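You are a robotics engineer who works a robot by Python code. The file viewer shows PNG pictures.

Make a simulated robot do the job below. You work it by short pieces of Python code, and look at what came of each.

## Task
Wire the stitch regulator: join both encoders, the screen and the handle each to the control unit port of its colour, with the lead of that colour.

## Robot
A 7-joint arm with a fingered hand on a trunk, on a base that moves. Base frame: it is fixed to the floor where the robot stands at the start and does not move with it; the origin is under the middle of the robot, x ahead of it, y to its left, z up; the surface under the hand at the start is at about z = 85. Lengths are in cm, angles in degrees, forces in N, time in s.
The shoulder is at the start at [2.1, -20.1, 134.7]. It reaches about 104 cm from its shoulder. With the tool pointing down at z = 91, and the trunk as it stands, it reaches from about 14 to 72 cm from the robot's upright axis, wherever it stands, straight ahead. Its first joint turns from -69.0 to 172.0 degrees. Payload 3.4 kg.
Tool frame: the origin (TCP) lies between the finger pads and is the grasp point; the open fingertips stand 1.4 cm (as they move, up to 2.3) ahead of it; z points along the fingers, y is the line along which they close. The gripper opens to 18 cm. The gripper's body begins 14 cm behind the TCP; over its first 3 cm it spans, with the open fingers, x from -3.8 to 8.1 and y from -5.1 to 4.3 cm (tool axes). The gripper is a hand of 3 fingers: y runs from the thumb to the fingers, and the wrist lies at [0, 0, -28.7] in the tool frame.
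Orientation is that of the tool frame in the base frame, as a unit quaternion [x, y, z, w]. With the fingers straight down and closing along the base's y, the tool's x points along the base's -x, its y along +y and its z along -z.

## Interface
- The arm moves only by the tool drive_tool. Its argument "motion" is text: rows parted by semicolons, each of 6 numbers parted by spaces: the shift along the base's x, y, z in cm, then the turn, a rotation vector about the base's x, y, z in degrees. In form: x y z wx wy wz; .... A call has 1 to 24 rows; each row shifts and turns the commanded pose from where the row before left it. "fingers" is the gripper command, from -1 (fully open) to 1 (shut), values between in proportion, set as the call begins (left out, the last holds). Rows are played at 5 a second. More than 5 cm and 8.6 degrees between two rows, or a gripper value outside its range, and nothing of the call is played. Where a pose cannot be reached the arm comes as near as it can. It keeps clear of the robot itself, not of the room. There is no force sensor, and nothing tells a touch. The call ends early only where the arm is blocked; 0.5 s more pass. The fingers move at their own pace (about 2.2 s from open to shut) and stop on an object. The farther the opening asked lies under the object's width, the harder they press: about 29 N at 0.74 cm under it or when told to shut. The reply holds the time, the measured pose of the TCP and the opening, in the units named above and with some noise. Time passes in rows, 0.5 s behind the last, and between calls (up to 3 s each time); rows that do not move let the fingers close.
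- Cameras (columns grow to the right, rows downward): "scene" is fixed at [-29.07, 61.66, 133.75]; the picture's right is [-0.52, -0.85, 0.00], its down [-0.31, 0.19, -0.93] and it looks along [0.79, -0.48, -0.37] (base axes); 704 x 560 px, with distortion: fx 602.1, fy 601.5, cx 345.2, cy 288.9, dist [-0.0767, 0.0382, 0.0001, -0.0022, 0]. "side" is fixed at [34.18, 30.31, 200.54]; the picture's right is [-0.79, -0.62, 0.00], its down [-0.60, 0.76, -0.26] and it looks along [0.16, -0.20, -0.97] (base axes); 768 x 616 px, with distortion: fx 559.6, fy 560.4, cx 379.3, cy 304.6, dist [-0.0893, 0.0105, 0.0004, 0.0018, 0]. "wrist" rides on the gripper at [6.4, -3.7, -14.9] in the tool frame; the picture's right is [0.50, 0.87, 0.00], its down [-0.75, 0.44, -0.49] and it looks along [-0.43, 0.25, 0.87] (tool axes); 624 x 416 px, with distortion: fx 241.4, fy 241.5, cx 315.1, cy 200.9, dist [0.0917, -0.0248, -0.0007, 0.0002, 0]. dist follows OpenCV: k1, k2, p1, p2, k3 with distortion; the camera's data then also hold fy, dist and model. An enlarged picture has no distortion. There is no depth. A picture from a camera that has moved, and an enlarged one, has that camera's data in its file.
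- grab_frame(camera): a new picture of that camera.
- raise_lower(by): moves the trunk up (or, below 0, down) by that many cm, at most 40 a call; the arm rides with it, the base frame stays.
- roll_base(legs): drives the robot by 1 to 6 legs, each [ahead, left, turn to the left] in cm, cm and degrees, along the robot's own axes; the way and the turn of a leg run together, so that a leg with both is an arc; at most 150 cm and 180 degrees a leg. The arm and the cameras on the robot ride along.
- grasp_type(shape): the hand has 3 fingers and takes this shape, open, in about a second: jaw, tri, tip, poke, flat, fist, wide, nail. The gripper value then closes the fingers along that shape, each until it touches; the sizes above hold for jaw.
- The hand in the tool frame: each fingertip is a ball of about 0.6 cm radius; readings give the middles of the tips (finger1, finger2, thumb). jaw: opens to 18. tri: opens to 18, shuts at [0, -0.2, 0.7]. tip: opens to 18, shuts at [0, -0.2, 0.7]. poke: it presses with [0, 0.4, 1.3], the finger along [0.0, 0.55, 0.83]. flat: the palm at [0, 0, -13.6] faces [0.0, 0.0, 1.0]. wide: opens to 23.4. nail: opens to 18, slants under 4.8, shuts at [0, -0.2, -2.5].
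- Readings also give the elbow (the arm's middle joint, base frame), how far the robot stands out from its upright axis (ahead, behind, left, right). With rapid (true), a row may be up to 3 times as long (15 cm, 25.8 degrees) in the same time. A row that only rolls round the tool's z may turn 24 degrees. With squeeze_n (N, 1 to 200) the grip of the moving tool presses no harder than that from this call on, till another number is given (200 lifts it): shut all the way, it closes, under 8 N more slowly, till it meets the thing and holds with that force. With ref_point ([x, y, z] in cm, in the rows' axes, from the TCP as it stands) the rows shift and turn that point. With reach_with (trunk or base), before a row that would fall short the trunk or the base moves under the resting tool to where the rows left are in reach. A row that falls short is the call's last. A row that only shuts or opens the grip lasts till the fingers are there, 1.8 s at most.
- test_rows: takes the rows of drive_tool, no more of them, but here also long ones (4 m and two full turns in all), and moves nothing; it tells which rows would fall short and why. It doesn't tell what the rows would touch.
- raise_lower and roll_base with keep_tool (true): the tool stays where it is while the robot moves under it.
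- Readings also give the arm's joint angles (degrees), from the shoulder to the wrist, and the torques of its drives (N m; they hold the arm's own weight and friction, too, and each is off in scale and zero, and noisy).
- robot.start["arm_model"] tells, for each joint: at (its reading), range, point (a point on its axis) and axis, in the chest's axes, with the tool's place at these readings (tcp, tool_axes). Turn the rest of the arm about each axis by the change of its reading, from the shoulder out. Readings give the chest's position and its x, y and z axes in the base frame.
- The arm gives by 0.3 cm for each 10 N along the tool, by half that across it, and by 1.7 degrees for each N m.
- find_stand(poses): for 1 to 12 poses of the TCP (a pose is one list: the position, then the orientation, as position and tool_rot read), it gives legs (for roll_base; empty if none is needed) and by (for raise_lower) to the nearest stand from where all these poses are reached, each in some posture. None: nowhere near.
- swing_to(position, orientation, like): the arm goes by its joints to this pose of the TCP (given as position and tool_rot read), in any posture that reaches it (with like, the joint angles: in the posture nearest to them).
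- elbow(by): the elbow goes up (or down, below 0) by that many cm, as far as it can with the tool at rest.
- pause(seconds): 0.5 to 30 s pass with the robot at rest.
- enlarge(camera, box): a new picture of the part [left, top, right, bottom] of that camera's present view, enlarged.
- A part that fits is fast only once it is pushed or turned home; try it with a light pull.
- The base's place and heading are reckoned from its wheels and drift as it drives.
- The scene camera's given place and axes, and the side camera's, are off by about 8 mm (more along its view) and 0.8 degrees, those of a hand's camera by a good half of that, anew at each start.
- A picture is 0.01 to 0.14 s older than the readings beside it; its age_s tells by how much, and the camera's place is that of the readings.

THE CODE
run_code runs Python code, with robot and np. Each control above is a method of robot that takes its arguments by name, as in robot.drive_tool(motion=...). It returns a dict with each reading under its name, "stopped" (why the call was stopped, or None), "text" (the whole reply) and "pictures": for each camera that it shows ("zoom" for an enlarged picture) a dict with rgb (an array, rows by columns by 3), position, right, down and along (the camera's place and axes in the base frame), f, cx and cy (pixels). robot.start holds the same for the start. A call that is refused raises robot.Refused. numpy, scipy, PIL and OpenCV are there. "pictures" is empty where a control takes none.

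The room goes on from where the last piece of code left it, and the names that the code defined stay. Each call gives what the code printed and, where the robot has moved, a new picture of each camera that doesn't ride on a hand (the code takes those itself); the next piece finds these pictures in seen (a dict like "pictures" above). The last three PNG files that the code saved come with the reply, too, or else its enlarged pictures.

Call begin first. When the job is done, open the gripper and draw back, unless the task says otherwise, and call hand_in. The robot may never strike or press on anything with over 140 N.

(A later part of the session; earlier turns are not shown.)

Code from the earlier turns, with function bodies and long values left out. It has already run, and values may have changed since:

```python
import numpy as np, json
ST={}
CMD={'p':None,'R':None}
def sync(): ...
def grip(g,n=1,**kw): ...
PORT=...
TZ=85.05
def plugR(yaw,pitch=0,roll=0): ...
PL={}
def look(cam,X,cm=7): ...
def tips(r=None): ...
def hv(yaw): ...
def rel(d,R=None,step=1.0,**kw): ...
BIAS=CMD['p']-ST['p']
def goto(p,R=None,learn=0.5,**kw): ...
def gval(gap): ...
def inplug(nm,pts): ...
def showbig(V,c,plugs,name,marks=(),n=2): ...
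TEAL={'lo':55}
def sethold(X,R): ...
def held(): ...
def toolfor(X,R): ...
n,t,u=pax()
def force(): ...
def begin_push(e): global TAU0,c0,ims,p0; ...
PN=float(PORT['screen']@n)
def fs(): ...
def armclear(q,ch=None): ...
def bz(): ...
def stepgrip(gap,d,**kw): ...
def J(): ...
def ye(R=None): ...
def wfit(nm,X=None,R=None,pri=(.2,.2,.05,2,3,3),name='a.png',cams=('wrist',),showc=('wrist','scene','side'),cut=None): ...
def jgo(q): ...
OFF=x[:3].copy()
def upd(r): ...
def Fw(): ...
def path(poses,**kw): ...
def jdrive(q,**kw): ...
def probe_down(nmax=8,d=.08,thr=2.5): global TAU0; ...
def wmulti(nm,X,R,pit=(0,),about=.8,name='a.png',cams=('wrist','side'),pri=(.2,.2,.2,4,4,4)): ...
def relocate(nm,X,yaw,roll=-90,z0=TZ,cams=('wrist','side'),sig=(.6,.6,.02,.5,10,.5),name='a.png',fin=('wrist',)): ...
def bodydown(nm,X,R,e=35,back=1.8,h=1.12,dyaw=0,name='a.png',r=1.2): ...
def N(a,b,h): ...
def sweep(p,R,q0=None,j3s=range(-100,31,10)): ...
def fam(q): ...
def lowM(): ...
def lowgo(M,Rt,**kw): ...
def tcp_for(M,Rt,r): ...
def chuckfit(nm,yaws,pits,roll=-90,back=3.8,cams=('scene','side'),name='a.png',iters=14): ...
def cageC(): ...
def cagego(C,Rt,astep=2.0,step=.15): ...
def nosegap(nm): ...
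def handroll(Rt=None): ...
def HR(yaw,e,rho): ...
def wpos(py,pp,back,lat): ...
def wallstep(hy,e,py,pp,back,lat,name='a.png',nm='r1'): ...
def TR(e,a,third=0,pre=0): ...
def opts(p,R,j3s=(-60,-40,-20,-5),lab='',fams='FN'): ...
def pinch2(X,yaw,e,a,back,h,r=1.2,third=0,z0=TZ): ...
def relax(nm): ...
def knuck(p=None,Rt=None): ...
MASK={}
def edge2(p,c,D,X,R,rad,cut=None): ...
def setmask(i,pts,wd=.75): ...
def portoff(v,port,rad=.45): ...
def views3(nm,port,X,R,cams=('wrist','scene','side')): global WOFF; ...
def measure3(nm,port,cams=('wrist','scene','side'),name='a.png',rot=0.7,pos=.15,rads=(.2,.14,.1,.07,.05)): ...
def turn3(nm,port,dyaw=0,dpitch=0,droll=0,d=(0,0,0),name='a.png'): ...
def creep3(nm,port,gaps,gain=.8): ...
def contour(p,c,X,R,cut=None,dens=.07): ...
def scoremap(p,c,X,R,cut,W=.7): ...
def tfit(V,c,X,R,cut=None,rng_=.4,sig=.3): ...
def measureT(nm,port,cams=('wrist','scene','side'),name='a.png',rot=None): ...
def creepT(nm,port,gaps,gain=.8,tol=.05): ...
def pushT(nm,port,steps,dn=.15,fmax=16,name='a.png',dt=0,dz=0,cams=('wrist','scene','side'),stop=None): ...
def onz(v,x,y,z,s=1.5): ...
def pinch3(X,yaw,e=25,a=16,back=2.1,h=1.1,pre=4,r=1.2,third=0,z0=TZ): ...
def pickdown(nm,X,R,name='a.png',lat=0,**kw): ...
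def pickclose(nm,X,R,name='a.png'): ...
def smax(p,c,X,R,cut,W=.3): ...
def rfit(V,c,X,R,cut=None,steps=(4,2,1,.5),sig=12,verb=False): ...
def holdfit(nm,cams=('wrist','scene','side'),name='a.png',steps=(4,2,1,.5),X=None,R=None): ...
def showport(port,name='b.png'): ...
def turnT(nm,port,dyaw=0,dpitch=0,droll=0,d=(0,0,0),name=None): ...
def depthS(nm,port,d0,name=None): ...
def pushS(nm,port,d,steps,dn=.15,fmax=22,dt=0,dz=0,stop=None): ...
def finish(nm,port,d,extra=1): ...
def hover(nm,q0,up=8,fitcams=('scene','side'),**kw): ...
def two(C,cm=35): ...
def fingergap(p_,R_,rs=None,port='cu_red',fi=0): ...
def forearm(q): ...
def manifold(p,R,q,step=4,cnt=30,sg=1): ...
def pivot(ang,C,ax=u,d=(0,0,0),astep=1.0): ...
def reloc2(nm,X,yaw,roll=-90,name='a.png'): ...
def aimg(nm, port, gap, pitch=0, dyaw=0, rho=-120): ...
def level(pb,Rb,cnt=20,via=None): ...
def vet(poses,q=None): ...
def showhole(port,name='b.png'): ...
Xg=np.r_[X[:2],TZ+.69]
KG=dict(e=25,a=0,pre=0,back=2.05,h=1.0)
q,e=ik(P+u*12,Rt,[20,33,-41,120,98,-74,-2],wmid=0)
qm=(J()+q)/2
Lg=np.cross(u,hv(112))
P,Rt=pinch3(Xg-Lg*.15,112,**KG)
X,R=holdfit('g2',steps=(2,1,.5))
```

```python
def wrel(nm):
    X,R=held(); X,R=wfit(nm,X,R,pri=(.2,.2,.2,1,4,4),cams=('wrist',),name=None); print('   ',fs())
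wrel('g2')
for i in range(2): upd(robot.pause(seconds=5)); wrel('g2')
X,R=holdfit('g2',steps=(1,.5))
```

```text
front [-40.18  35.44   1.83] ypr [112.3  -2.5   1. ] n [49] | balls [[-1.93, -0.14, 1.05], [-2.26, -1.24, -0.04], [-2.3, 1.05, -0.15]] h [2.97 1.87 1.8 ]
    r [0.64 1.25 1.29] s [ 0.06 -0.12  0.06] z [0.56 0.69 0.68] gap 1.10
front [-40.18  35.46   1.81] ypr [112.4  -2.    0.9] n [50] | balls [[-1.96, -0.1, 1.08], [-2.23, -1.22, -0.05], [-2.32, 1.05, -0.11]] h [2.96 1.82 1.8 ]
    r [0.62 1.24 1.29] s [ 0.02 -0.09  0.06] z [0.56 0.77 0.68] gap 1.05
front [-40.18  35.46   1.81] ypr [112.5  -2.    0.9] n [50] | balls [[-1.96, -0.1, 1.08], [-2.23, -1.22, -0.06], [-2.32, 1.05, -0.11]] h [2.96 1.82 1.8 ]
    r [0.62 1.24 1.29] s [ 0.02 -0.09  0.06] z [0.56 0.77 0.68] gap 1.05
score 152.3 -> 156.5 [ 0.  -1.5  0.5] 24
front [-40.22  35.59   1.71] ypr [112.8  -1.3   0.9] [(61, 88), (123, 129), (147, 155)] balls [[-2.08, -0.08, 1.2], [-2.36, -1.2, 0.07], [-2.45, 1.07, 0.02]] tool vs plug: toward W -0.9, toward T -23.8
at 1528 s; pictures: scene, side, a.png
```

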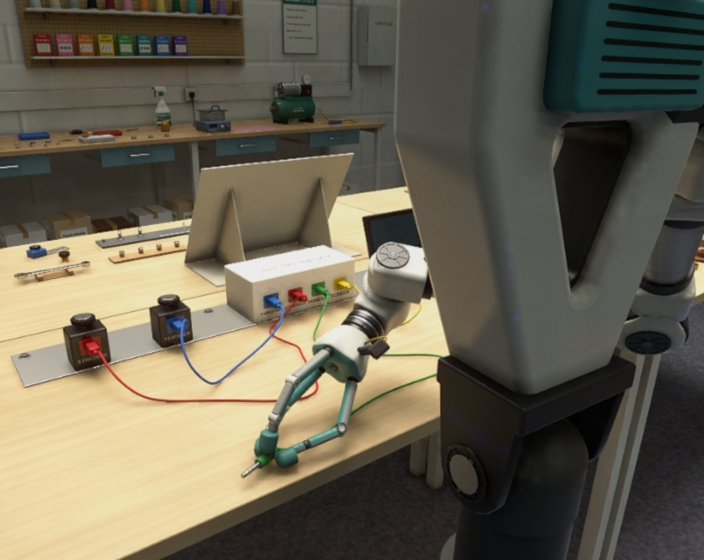

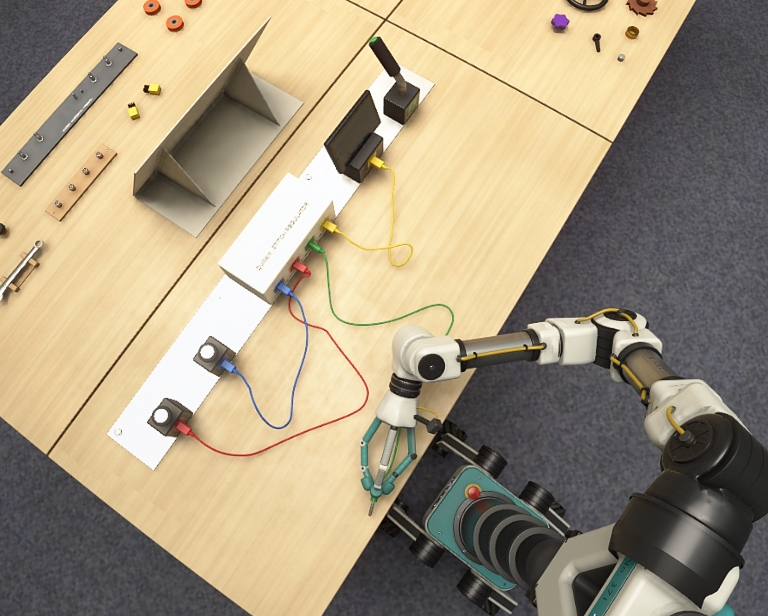

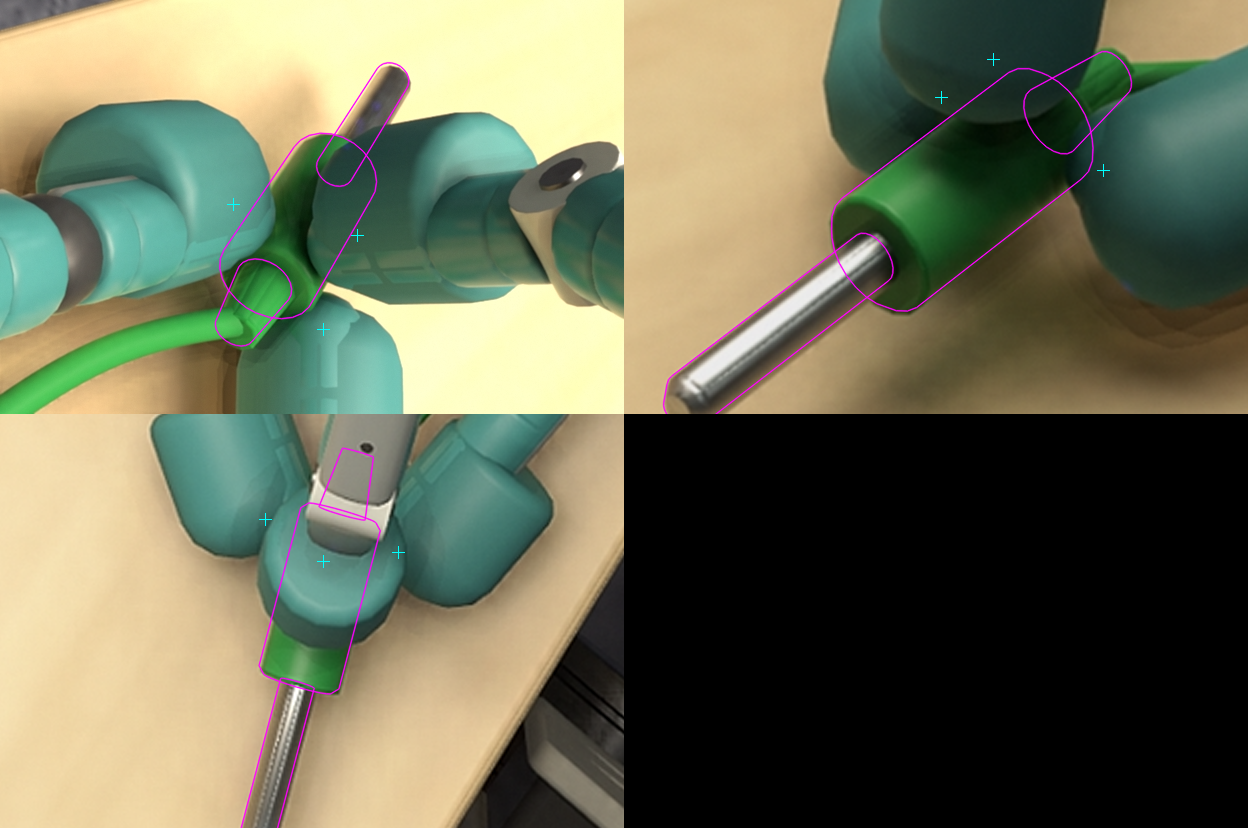

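```python
rel(u*8+np.array([1.5,0,0]),step=1.2); print(fs())
pb,Rb=toolfor(N(-15,-1,13),plugR(8,-1,0)); Rb=HR(*ye(Rb),-120); poses=level(pb,Rb,24); vet(poses); path(poses); wrel('g2')
print({k_:v for k_,v in ST['r'].items() if 'base' in k_ or 'stands' in k_ or 'chest' in k_})
```

```text
r [0.71 1.24 1.29] s [-0.07 -0.09  0.06] z [0.48 0.77 0.68] gap 1.20
[ 18  47 -40 124 100 -58   2] e0.00 m20 c17.5
[  9  52 -33 128  94 -48   8] e0.00 m16 c17.8
[  2  59 -30 132  86 -35  19] e0.00 m12 c18.1
[  2  67 -40 134  59 -17  47] e0.00 m10 c19.2
[ -2  69 -43 128   1 -10 105] e0.00 m16 c15.5
[-11  63 -32 128  -7 -20 113] e0.00 m16 c15.3
[-14  52 -25 129  -7 -32 110] e0.00 m15 c15.9
[-12  36 -18 128  -7 -45 101] e0.00 m16 c17.0
[-12.  10.  -4. 131.   5. -53.  65.] [54.6  3.6 99. ] [ 7.1 24.9] err [-0.03  0.01  0.06] c 21.5
front [-15.07  -0.95  13.27] ypr [ 9.9 -3.   1.5] n [32] | balls [[-1.9, -0.05, 1.01], [-2.39, -1.12, -0.11], [-2.36, 1.12, -0.26]] h [14.37 13.25 13.15]
    r [0.76 1.18 1.29] s [ 0.02 -0.15  0.06] z [0.69 0.71 0.68] gap 1.10
{'stands out': [58.4, 27.2, 25.9, 33.1], 'chest position': [np.float64(-1.8926981170743358), np.float64(27.524973731497912), np.float64(134.64218419034484)], 'chest axes': [[1.0, 0.0017, -0.0054], [-0.0017, 1.0, 0.0031], [0.0054, -0.0031, 1.0]]}
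at 1536 s; pictures: scene, side, 4748_zoom.png
```

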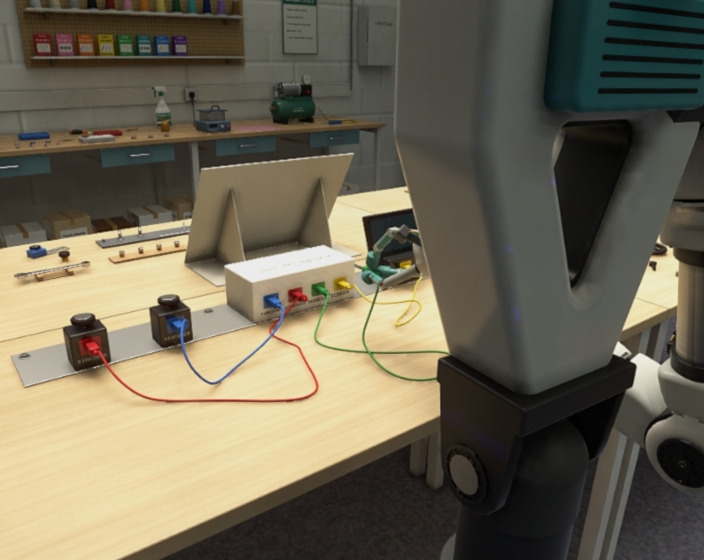

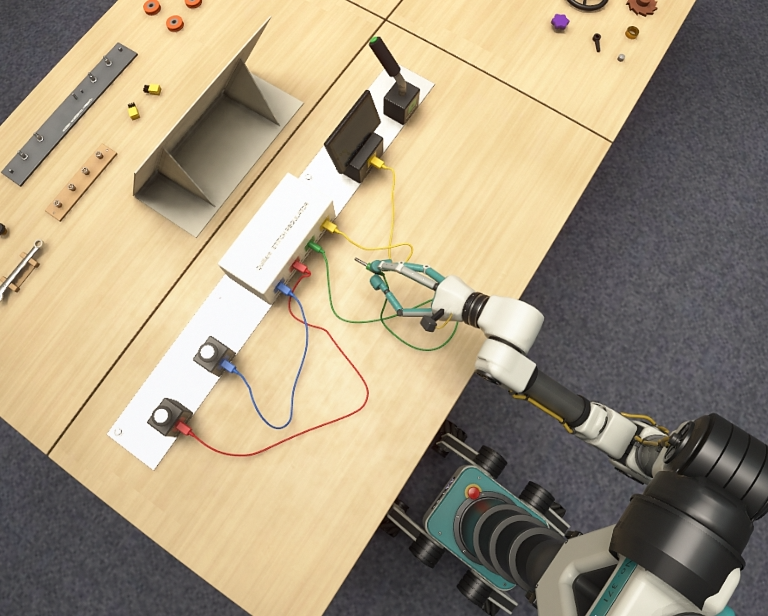

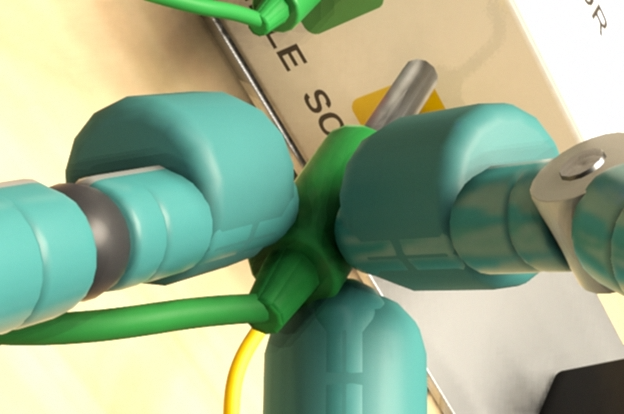

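```python
r=upd(robot.roll_base(legs=[[1.0,-20,0]])); print(r['stopped'],ST['p'].round(1),fs()); sync(); BIAS[:]=0
if not r['stopped']:
    r=upd(robot.roll_base(legs=[[1.5,-20,0]])); print(r['stopped'],ST['p'].round(1),fs()); sync(); BIAS[:]=0
print(np.round(r['chest position'],2),r['chest axes']); wrel('g2')
```

```text
None [ 55.3 -15.4  99.1] r [0.76 1.18 1.29] s [ 0.02 -0.15  0.06] z [0.69 0.71 0.68] gap 1.10
None [ 56.8 -35.4  99.2] r [0.76 1.18 1.29] s [ 0.02 -0.15  0.06] z [0.69 0.71 0.68] gap 1.10
[  0.48 -11.71 134.6 ] [[1.0, -0.0068, -0.0059], [0.0068, 1.0, 0.0047], [0.0059, -0.0047, 1.0]]
front [-16.41 -40.11  13.52] ypr [ 5.7 -2.   0.9] n [52] | balls [[-1.71, -0.06, 0.92], [-2.16, -1.16, -0.2], [-2.26, 1.08, -0.34]] h [14.5  13.38 13.27]
    r [0.76 1.18 1.29] s [ 0.02 -0.15  0.06] z [0.69 0.71 0.68] gap 1.10
at 1540 s; pictures: scene, side, 4753_zoom.png
```

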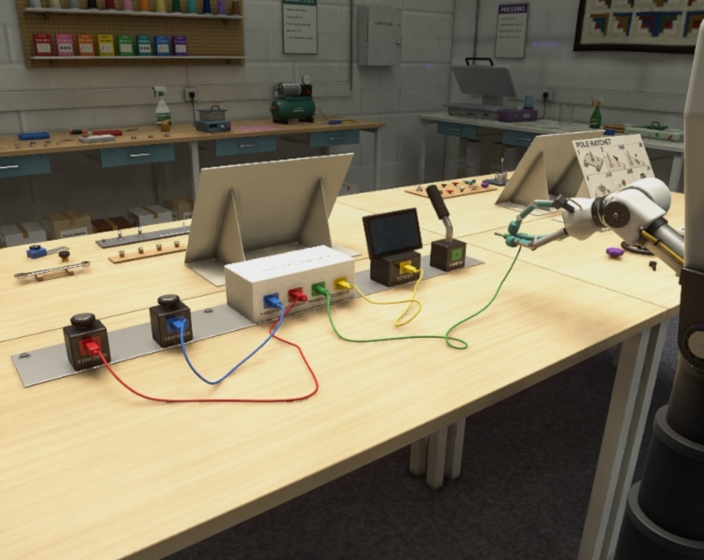

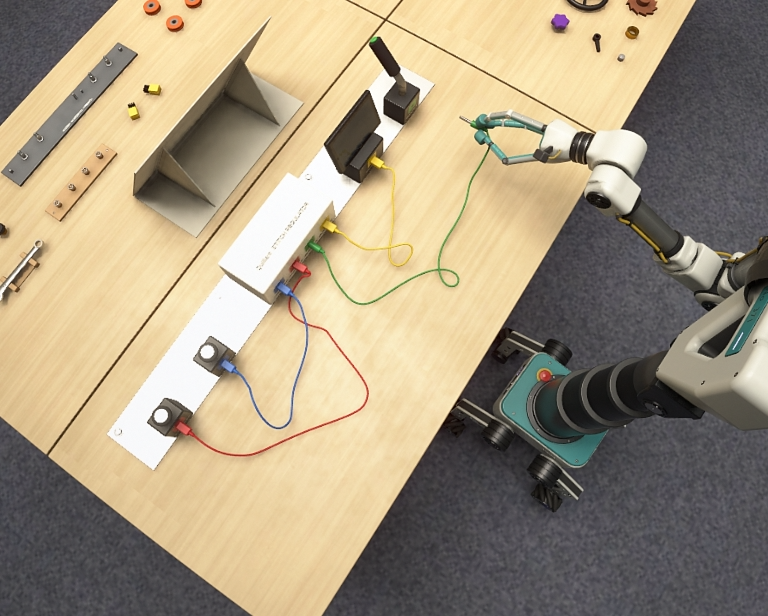

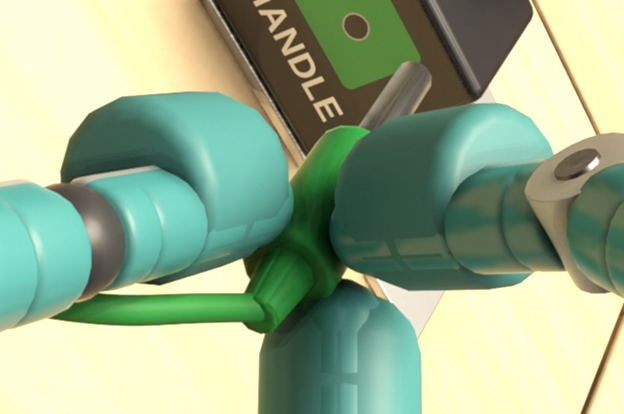

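```python
Xw,Rw=PL['g2']; sethold(Xw,plugR(7.5,-2,0)); Xw,Rw=held(); TEAL['lo']=74
V=[look(k_,Xw-Rw.apply([.5,0,0]),8) for k_ in ('scene','side')]
Xf,scs=tfit(V,'g',Xw,Rw,rng_=.4); print((Xf-Xw).round(2),scs)
Xf,scs=tfit(V,'g',Xf,Rw,rng_=.4); print((Xf-Xw).round(2),scs)
showbig(V,'g',[(Xf,Rw)],'a.png',marks=tips())
v=look('wrist',PORT['handle'],7.5); print(portoff(v,'handle',rad=.6))
```

```text
[ 0.39  0.11 -0.28] [(108, 134), (136, 163)]
[ 0.76  0.17 -0.28] [(134, 134), (168, 169)]
(array([ 0.04 , -0.458, -0.26 ]), (42, 51, 0.09, 0.09))
at 1540 s; pictures: a.png
```

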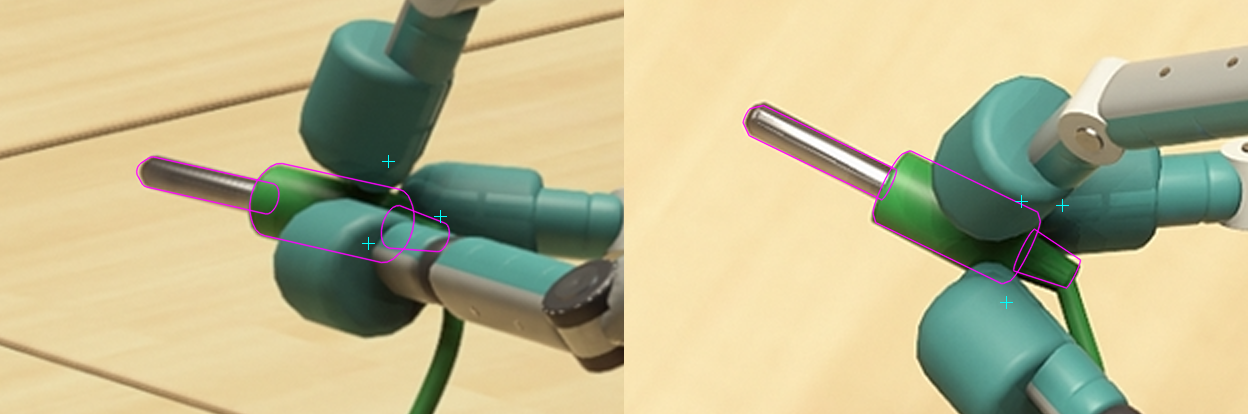

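```python
OFF[:]=OFF+[.55,.2,0]; upd(robot.pause(seconds=.5)); sync(); BIAS[:]=0; sethold(Xf,Rw)
p_,R_=aimg('g2','handle',4); goto(p_+u*2,R_,step=1.2); p_,R_=aimg('g2','handle',2.0); goto(p_+u*.2,R_,step=.6); print(J().round(),'c %.1f'%armclear(J()),fs())
X,R=holdfit('g2',steps=(3,1.5,.7)); WOFF=np.zeros(3); MASK.clear(); e=measureT('g2','handle',name=None); showhole('handle')
```

```text
tool [ 4.  23.2] balls [5.04 3.78 3.74] knuckles [12.52  4.35  4.38] cam 12.2 wrist 8.5
tool [ 4.  23.2] balls [5.04 3.78 3.74] knuckles [12.52  4.35  4.38] cam 12.2 wrist 8.5
[  0.   6.  -4. 104.   4. -37.  62.] c 12.4 r [0.76 1.18 1.29] s [ 0.02 -0.15  0.06] z [0.69 0.71 0.68] gap 1.10
score 36.8 -> 66.2 [ 0.   4.5 -6. ] 43
front [ -5.29 -42.41   4.62] ypr [-1.  -4.5 -0.3] [(33, 47), (108, 109), (92, 128)] balls [[-1.84, -0.42, 1.21], [-2.12, -1.52, 0.04], [-2.38, 0.71, -0.07]] tool vs plug: toward W 4.7, toward T -18.7
tip n,t,z [-2.17 -0.8  -0.16] | ypr [-1.  -4.5 -0.3] | r [0.76 1.19 1.29] | pinch [-2.29 -0.2   0.48] [(45, 51), (109, 109), (130, 130)] W [-0.21  0.19]
at 1545 s; pictures: scene, side, a.png, b.png
```

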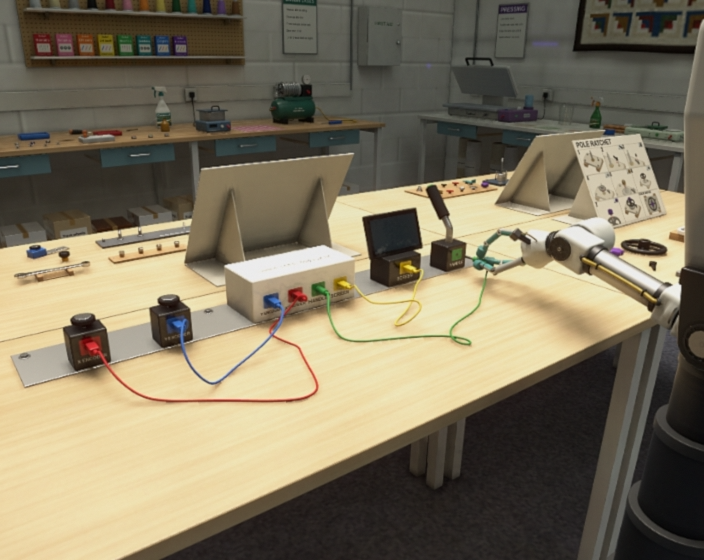

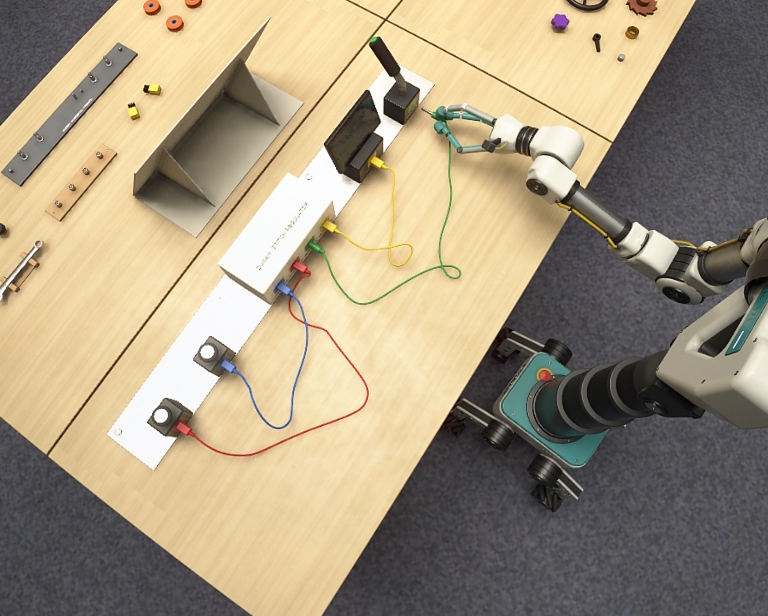

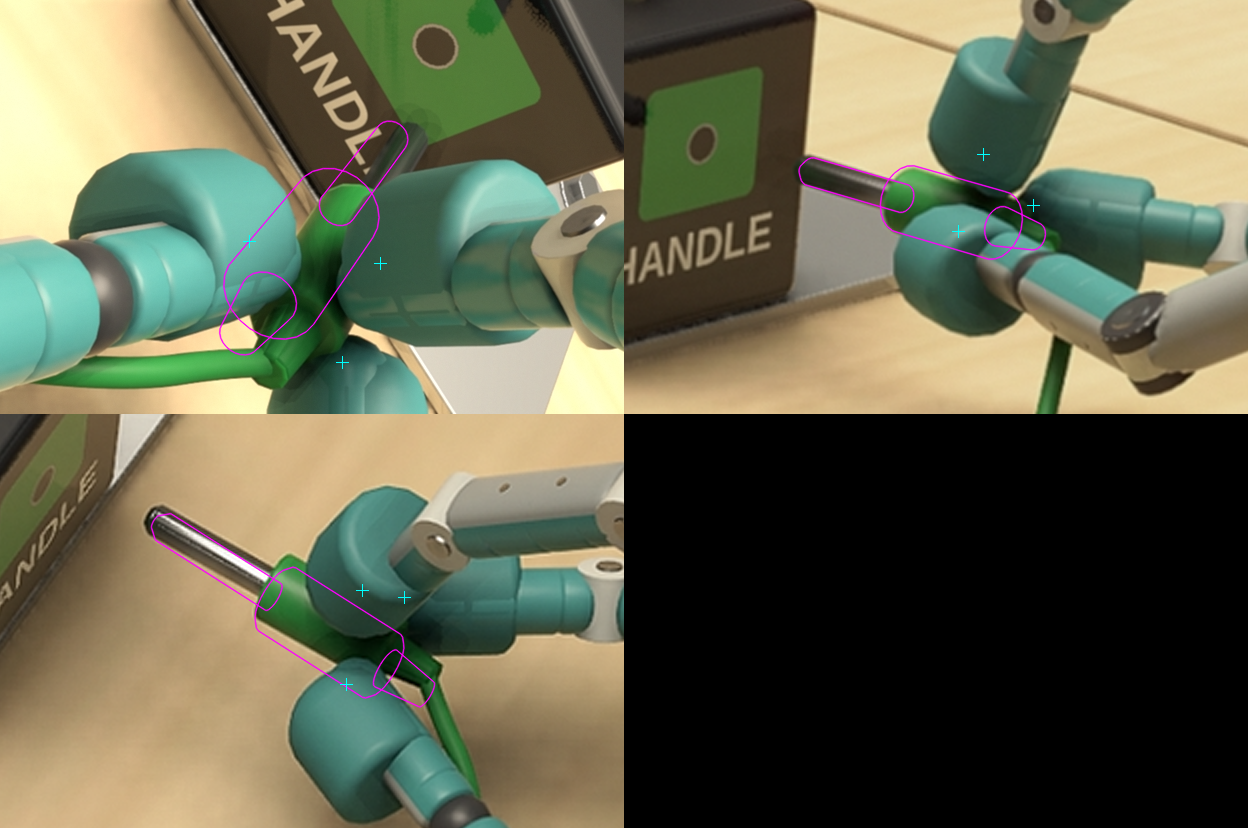

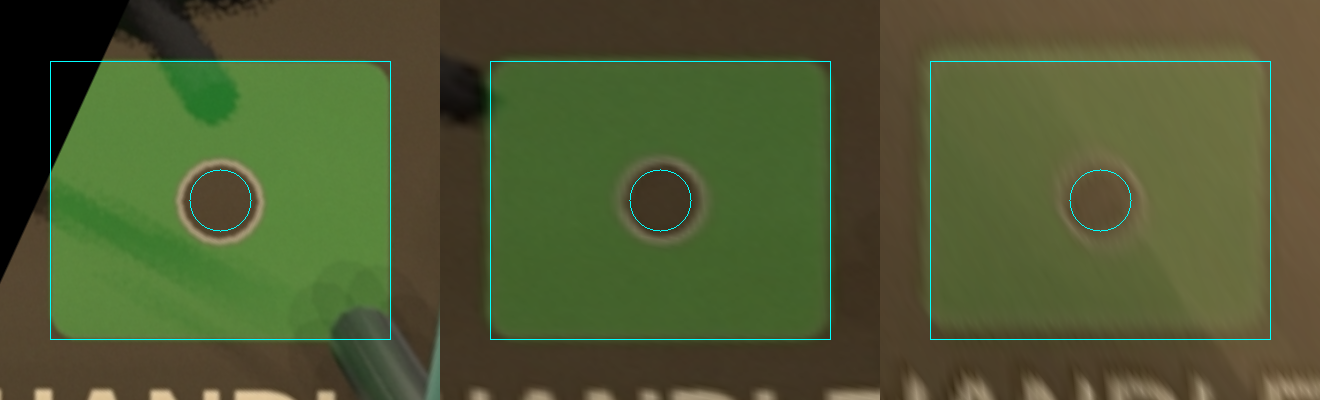

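```python
def holdfitT(nm,port,X,R,steps=(2,1,.5),name='a.png'):
    c=nm[0]; V=views3(nm,port,X,R); ST['V']=V; X,_=tfit(V,c,X,R,cut=PN); X,R=rfit(V,c,X,R,cut=PN,steps=steps,verb=True); X,_=tfit(V,c,X,R,cut=PN); sethold(X,R); return measureT(nm,port,name=name)
X,R=PL['g2']; e=holdfitT('g2','handle',X,plugR(3,-1.5,0),steps=(3,1.5,.7))
```

```text
score 149.0 -> 151.7 [0.  0.  0.7] 28
tip n,t,z [-2.1  -0.58 -0.03] | ypr [ 3.7 -1.5  0. ] | r [0.76 1.19 1.29] | pinch [-2.32  0.    0.63] [(60, 65), (120, 122), (166, 169)] W [-0.21  0.19]
at 1545 s; pictures: a.png
```

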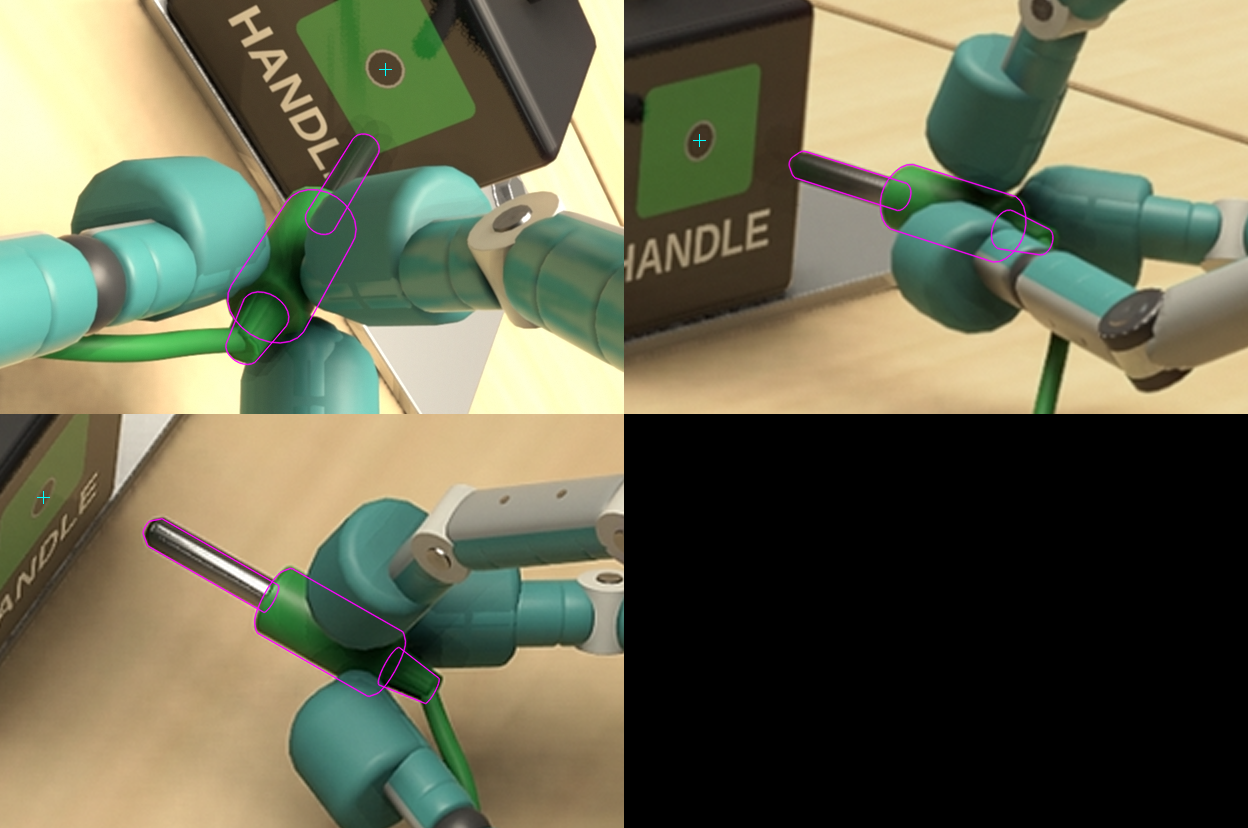

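```python
e=turnT('g2','handle',dyaw=1.3,dpitch=1.5,d=n*1.2+t*.55)
e=holdfitT('g2','handle',*held(),steps=(1,.5),name=None)
e=creepT('g2','handle',[.45,.2],gain=.7); print(fs())
```

```text
tip n,t,z [-0.84 -0.09 -0.07] | ypr [ 5.   0.1 -0.1] | r [0.76 1.19 1.29] | pinch [-2.3  0.   0.7] [(67, 71), (111, 111), (161, 164)] W [-0.18  0.22]
    knuck [12.62  4.37  4.37] c 11.6 [  1.   6.  -5. 102.   6. -34.  61.]
score 141.7 -> 141.7 [0. 0. 0.] 17
tip n,t,z [-0.84 -0.09 -0.04] | ypr [ 5.   0.1 -0.1] | r [0.76 1.19 1.29] | pinch [-2.3   0.    0.68] [(64, 71), (110, 111), (164, 165)] W [-0.18  0.22]
tip n,t,z [-0.41 -0.06 -0.06] | ypr [ 4.9  0.1 -0. ] | r [0.76 1.19 1.29] | pinch [-2.35  0.05  0.53] [(60, 66), (110, 111), (159, 161)] W [-0.1   0.08]
tip n,t,z [-0.31  0.04  0.01] | ypr [ 4.9  0.1 -0. ] | r [0.76 1.19 1.29] | pinch [-2.22 -0.02  0.48] [(63, 71), (106, 110), (157, 161)] W [-0.16  0.27]
r [0.76 1.18 1.29] s [ 0.02 -0.15  0.06] z [0.69 0.71 0.68] gap 1.10
at 1550 s; pictures: scene, side, a.png
```

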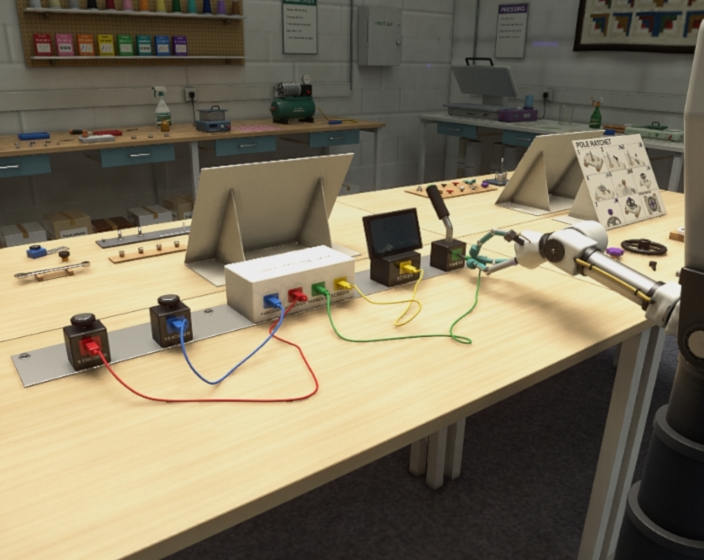

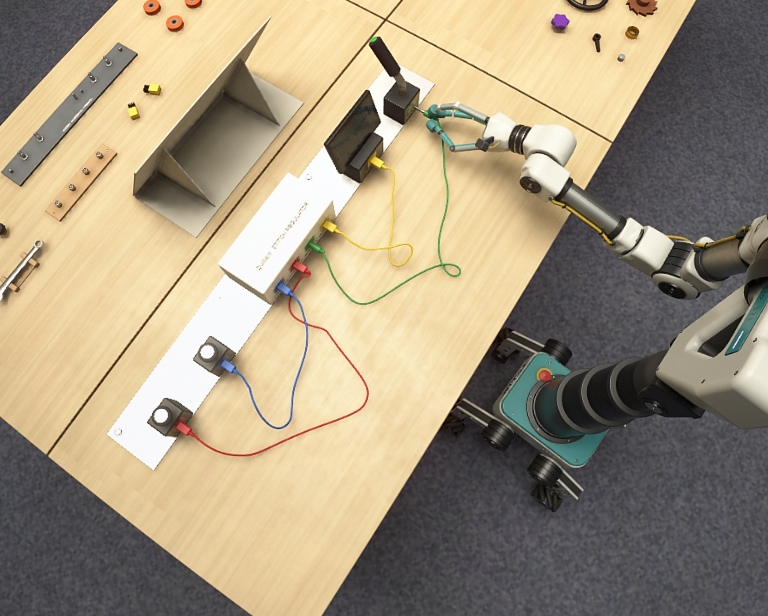

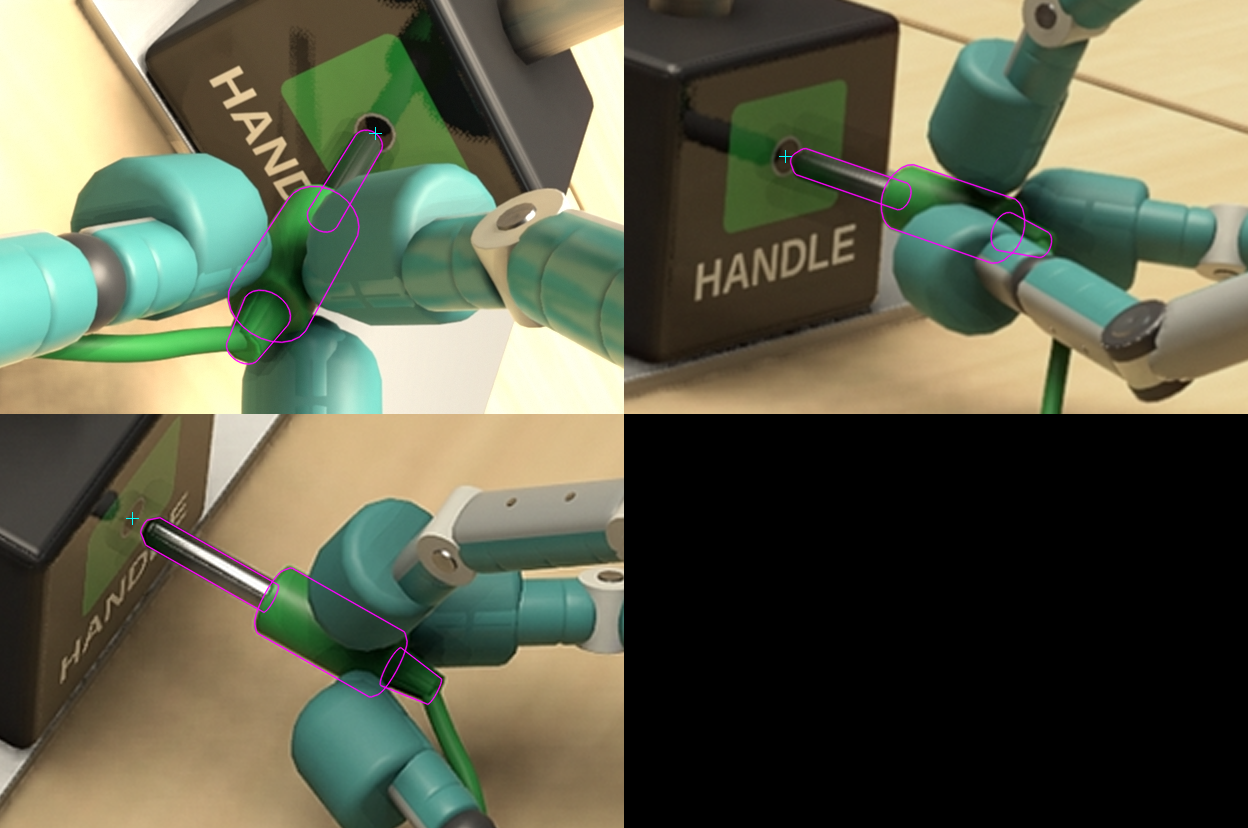

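```python
begin_push(e*[1,.3,.3]); e=pushT('g2','handle',8,dn=.2,fmax=7.5,stop=1.08); print(fs())
```

```text
tip n,t,z [-0.13  0.04 -0.07] | ypr [5.  0.2 0.1] | r [0.76 1.19 1.29] | pinch [-2.3   0.05  0.6 ] [(59, 68), (109, 109), (153, 159)] W [0.05 0.09]
      cmd [-0.11  0.01  0.  ] moved [-0.2   0.07  0.04] F [ 0.5 -1.2 -0.8]
tip n,t,z [ 0.01  0.   -0.03] | ypr [4.9 0.  0. ] | r [0.76 1.19 1.29] | pinch [-2.42 -0.05  0.58] [(60, 65), (108, 109), (154, 158)] W [-0.15  0.35]
      cmd [0.09 0.01 0.  ] moved [-0.19 -0.05  0.06] F [-0.2 -0.5 -0.2]
tip n,t,z [ 0.42  0.02 -0.  ] | ypr [4.9 0.2 0. ] | r [0.76 1.19 1.29] | pinch [-2.25 -0.05  0.5 ] [(45, 55), (93, 96), (134, 138)] W [-0.07  0.06]
      cmd [0.29 0.01 0.  ] moved [ 0.39 -0.04  0.  ] F [ 2.5 -0.6 -1.4]
tip n,t,z [ 0.61 -0.   -0.03] | ypr [5. 0. 0.] | r [0.76 1.19 1.29] | pinch [-2.35 -0.15  0.53] [(56, 58), (98, 98), (131, 140)] W [-0.07  0.17]
      cmd [0.49 0.01 0.  ] moved [ 0.49 -0.17  0.02] F [ 1.7 -0.4 -1.2]
tip n,t,z [ 0.73  0.02 -0.02] | ypr [4.9 0.  0. ] | r [0.76 1.19 1.29] | pinch [-2.3   0.03  0.45] [(52, 55), (91, 92), (126, 130)] W [-0.14  0.26]
      cmd [0.69 0.01 0.  ] moved [ 0.66  0.05 -0.05] F [ 2.6 -0.6 -1.2]
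tip n,t,z [ 0.96  0.03 -0.  ] | ypr [4.9 0.  0. ] | r [0.76 1.19 1.29] | pinch [-2.32 -0.1   0.53] [(49, 53), (86, 87), (123, 128)] W [-0.09  0.36]
      cmd [0.89 0.01 0.  ] moved [ 0.86 -0.07  0.04] F [ 4.  -0.7 -1.8]
tip n,t,z [1.02 0.08 0.03] | ypr [4.8 0.2 0.1] | r [0.76 1.19 1.29] | pinch [-2.22 -0.02  0.48] [(50, 54), (80, 81), (116, 123)] W [0.01 0.21]
      cmd [1.09 0.01 0.  ] moved [1.02 0.06 0.01] F [ 5.8 -1.1 -1.3]
tip n,t,z [1.19 0.01 0.05] | ypr [4.8 0.2 0.1] | r [0.57 1.19 1.29] | pinch [-2.22  0.    0.53] [(43, 48), (76, 77), (114, 119)] W [-0.02  0.31]
      cmd [1.29 0.01 0.  ] moved [1.26 0.04 0.13] F [ 5.1 -0.3 -0.1]
r [0.57 1.18 1.29] s [ 0.1  -0.15  0.06] z [0.55 0.71 0.68] gap 1.12
at 1557 s; pictures: scene, side, a.png
```

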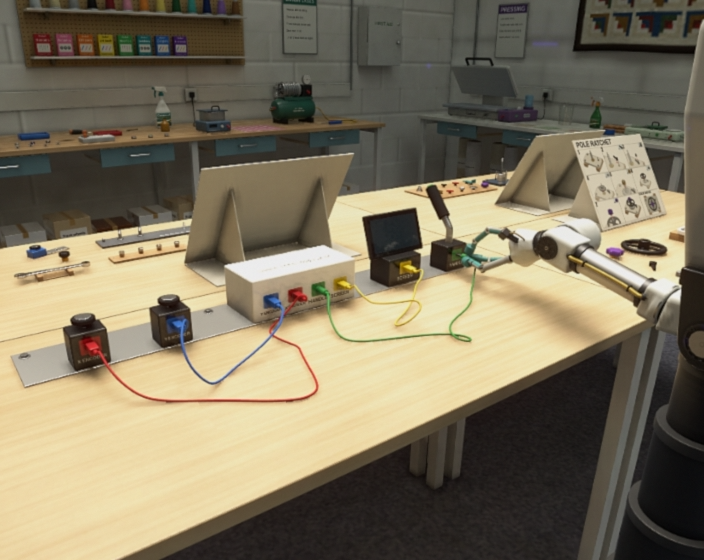

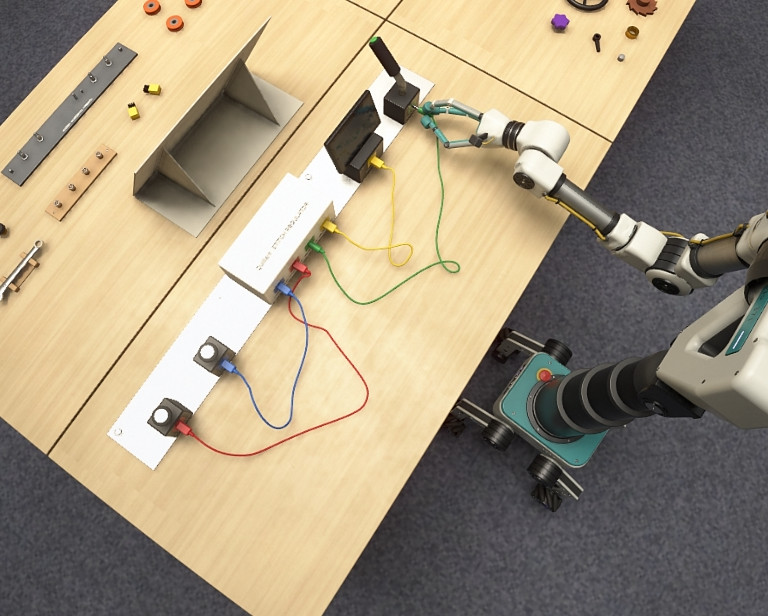

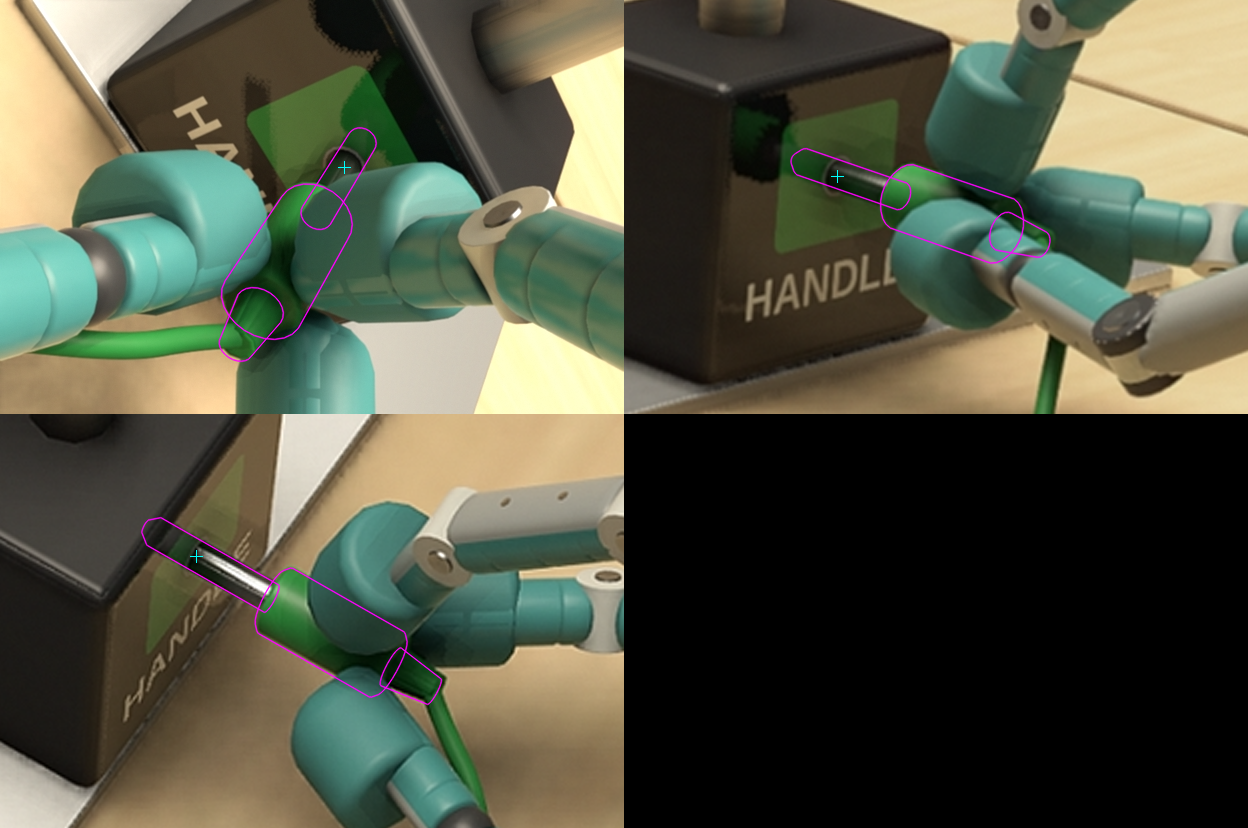

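```python
rel(-n*.15,step=.1); e=measureT('g2','handle'); print(force(), fs())
```

```text
tip n,t,z [1.2  0.02 0.05] | ypr [4.9 0.2 0. ] | r [0.57 1.19 1.29] | pinch [-2.24  0.03  0.53] [(44, 50), (76, 78), (118, 122)] W [-0.01  0.32]
[ 0.5  0.7 -0. ] r [0.57 1.18 1.29] s [ 0.1  -0.15  0.06] z [0.55 0.71 0.68] gap 1.20
at 1557 s; pictures: scene, side, a.png
```

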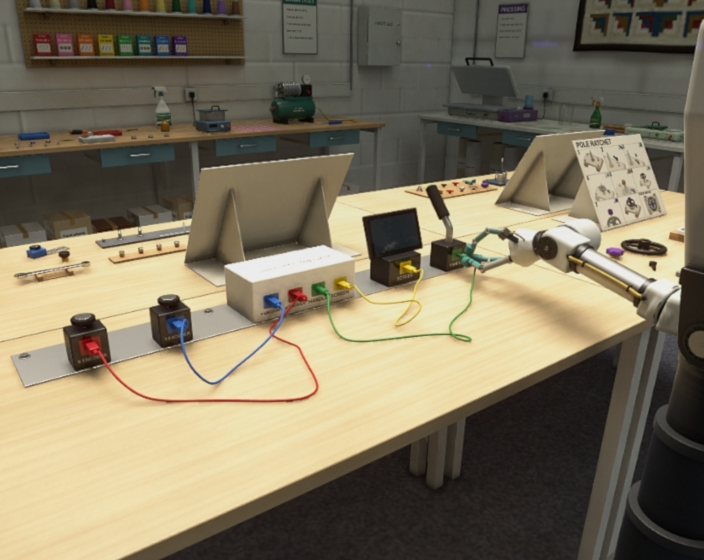

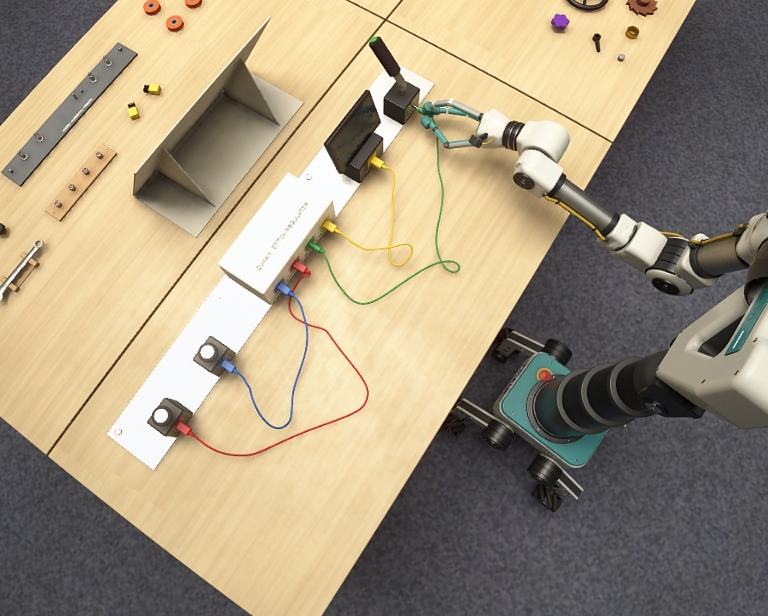

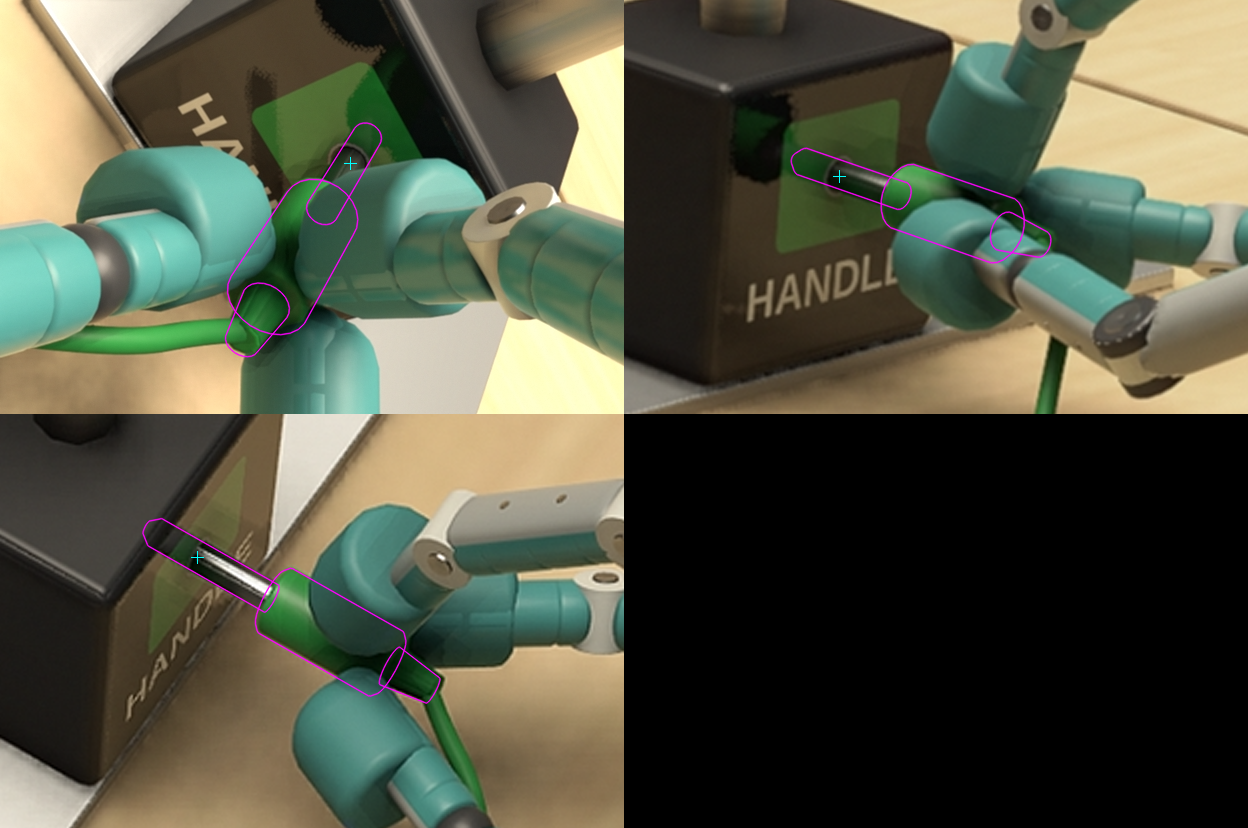

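```python
Xk,Rk=PL['g2']; stepgrip(2.05,-u*.1,squeeze_n=10); grip(gval(2.05),3); sethold(Xk,Rk); e=measureT('g2','handle',rot=2); print(inplug('g2',tips()).round(2))
```

```text
r [1.37 1.59 1.59] s [-0.03 -0.02  0.01] z [0.61 0.77 0.71] gap 2.04 [ 0.8 -0.5 -0.5]
    balls n,t,z [[-3.5, -42.09, -2.9], [-4.13, -43.5, -4.96], [-4.19, -40.73, -4.93]]
gap 2.08 tips [[1.34, 0.82, 0.7], [-1.37, 0.81, 0.77], [0.01, -1.59, 0.71]] pos [np.float64(71.35730188292567), np.float64(-36.03502626850209), np.float64(90.40218419034484)]
tip n,t,z [1.16 0.04 0.01] | ypr [5.2 1.  4.7] | r [1.57 1.59 1.59] | pinch [-2.04  0.05  0.72] [(90, 91), (93, 94), (124, 127)] W [-0.04  0.09]
[[-1.47  0.14  2.18]
 [-2.3  -1.37  0.09]
 [-2.36  1.39 -0.11]]
at 1559 s; pictures: scene, side, a.png
```

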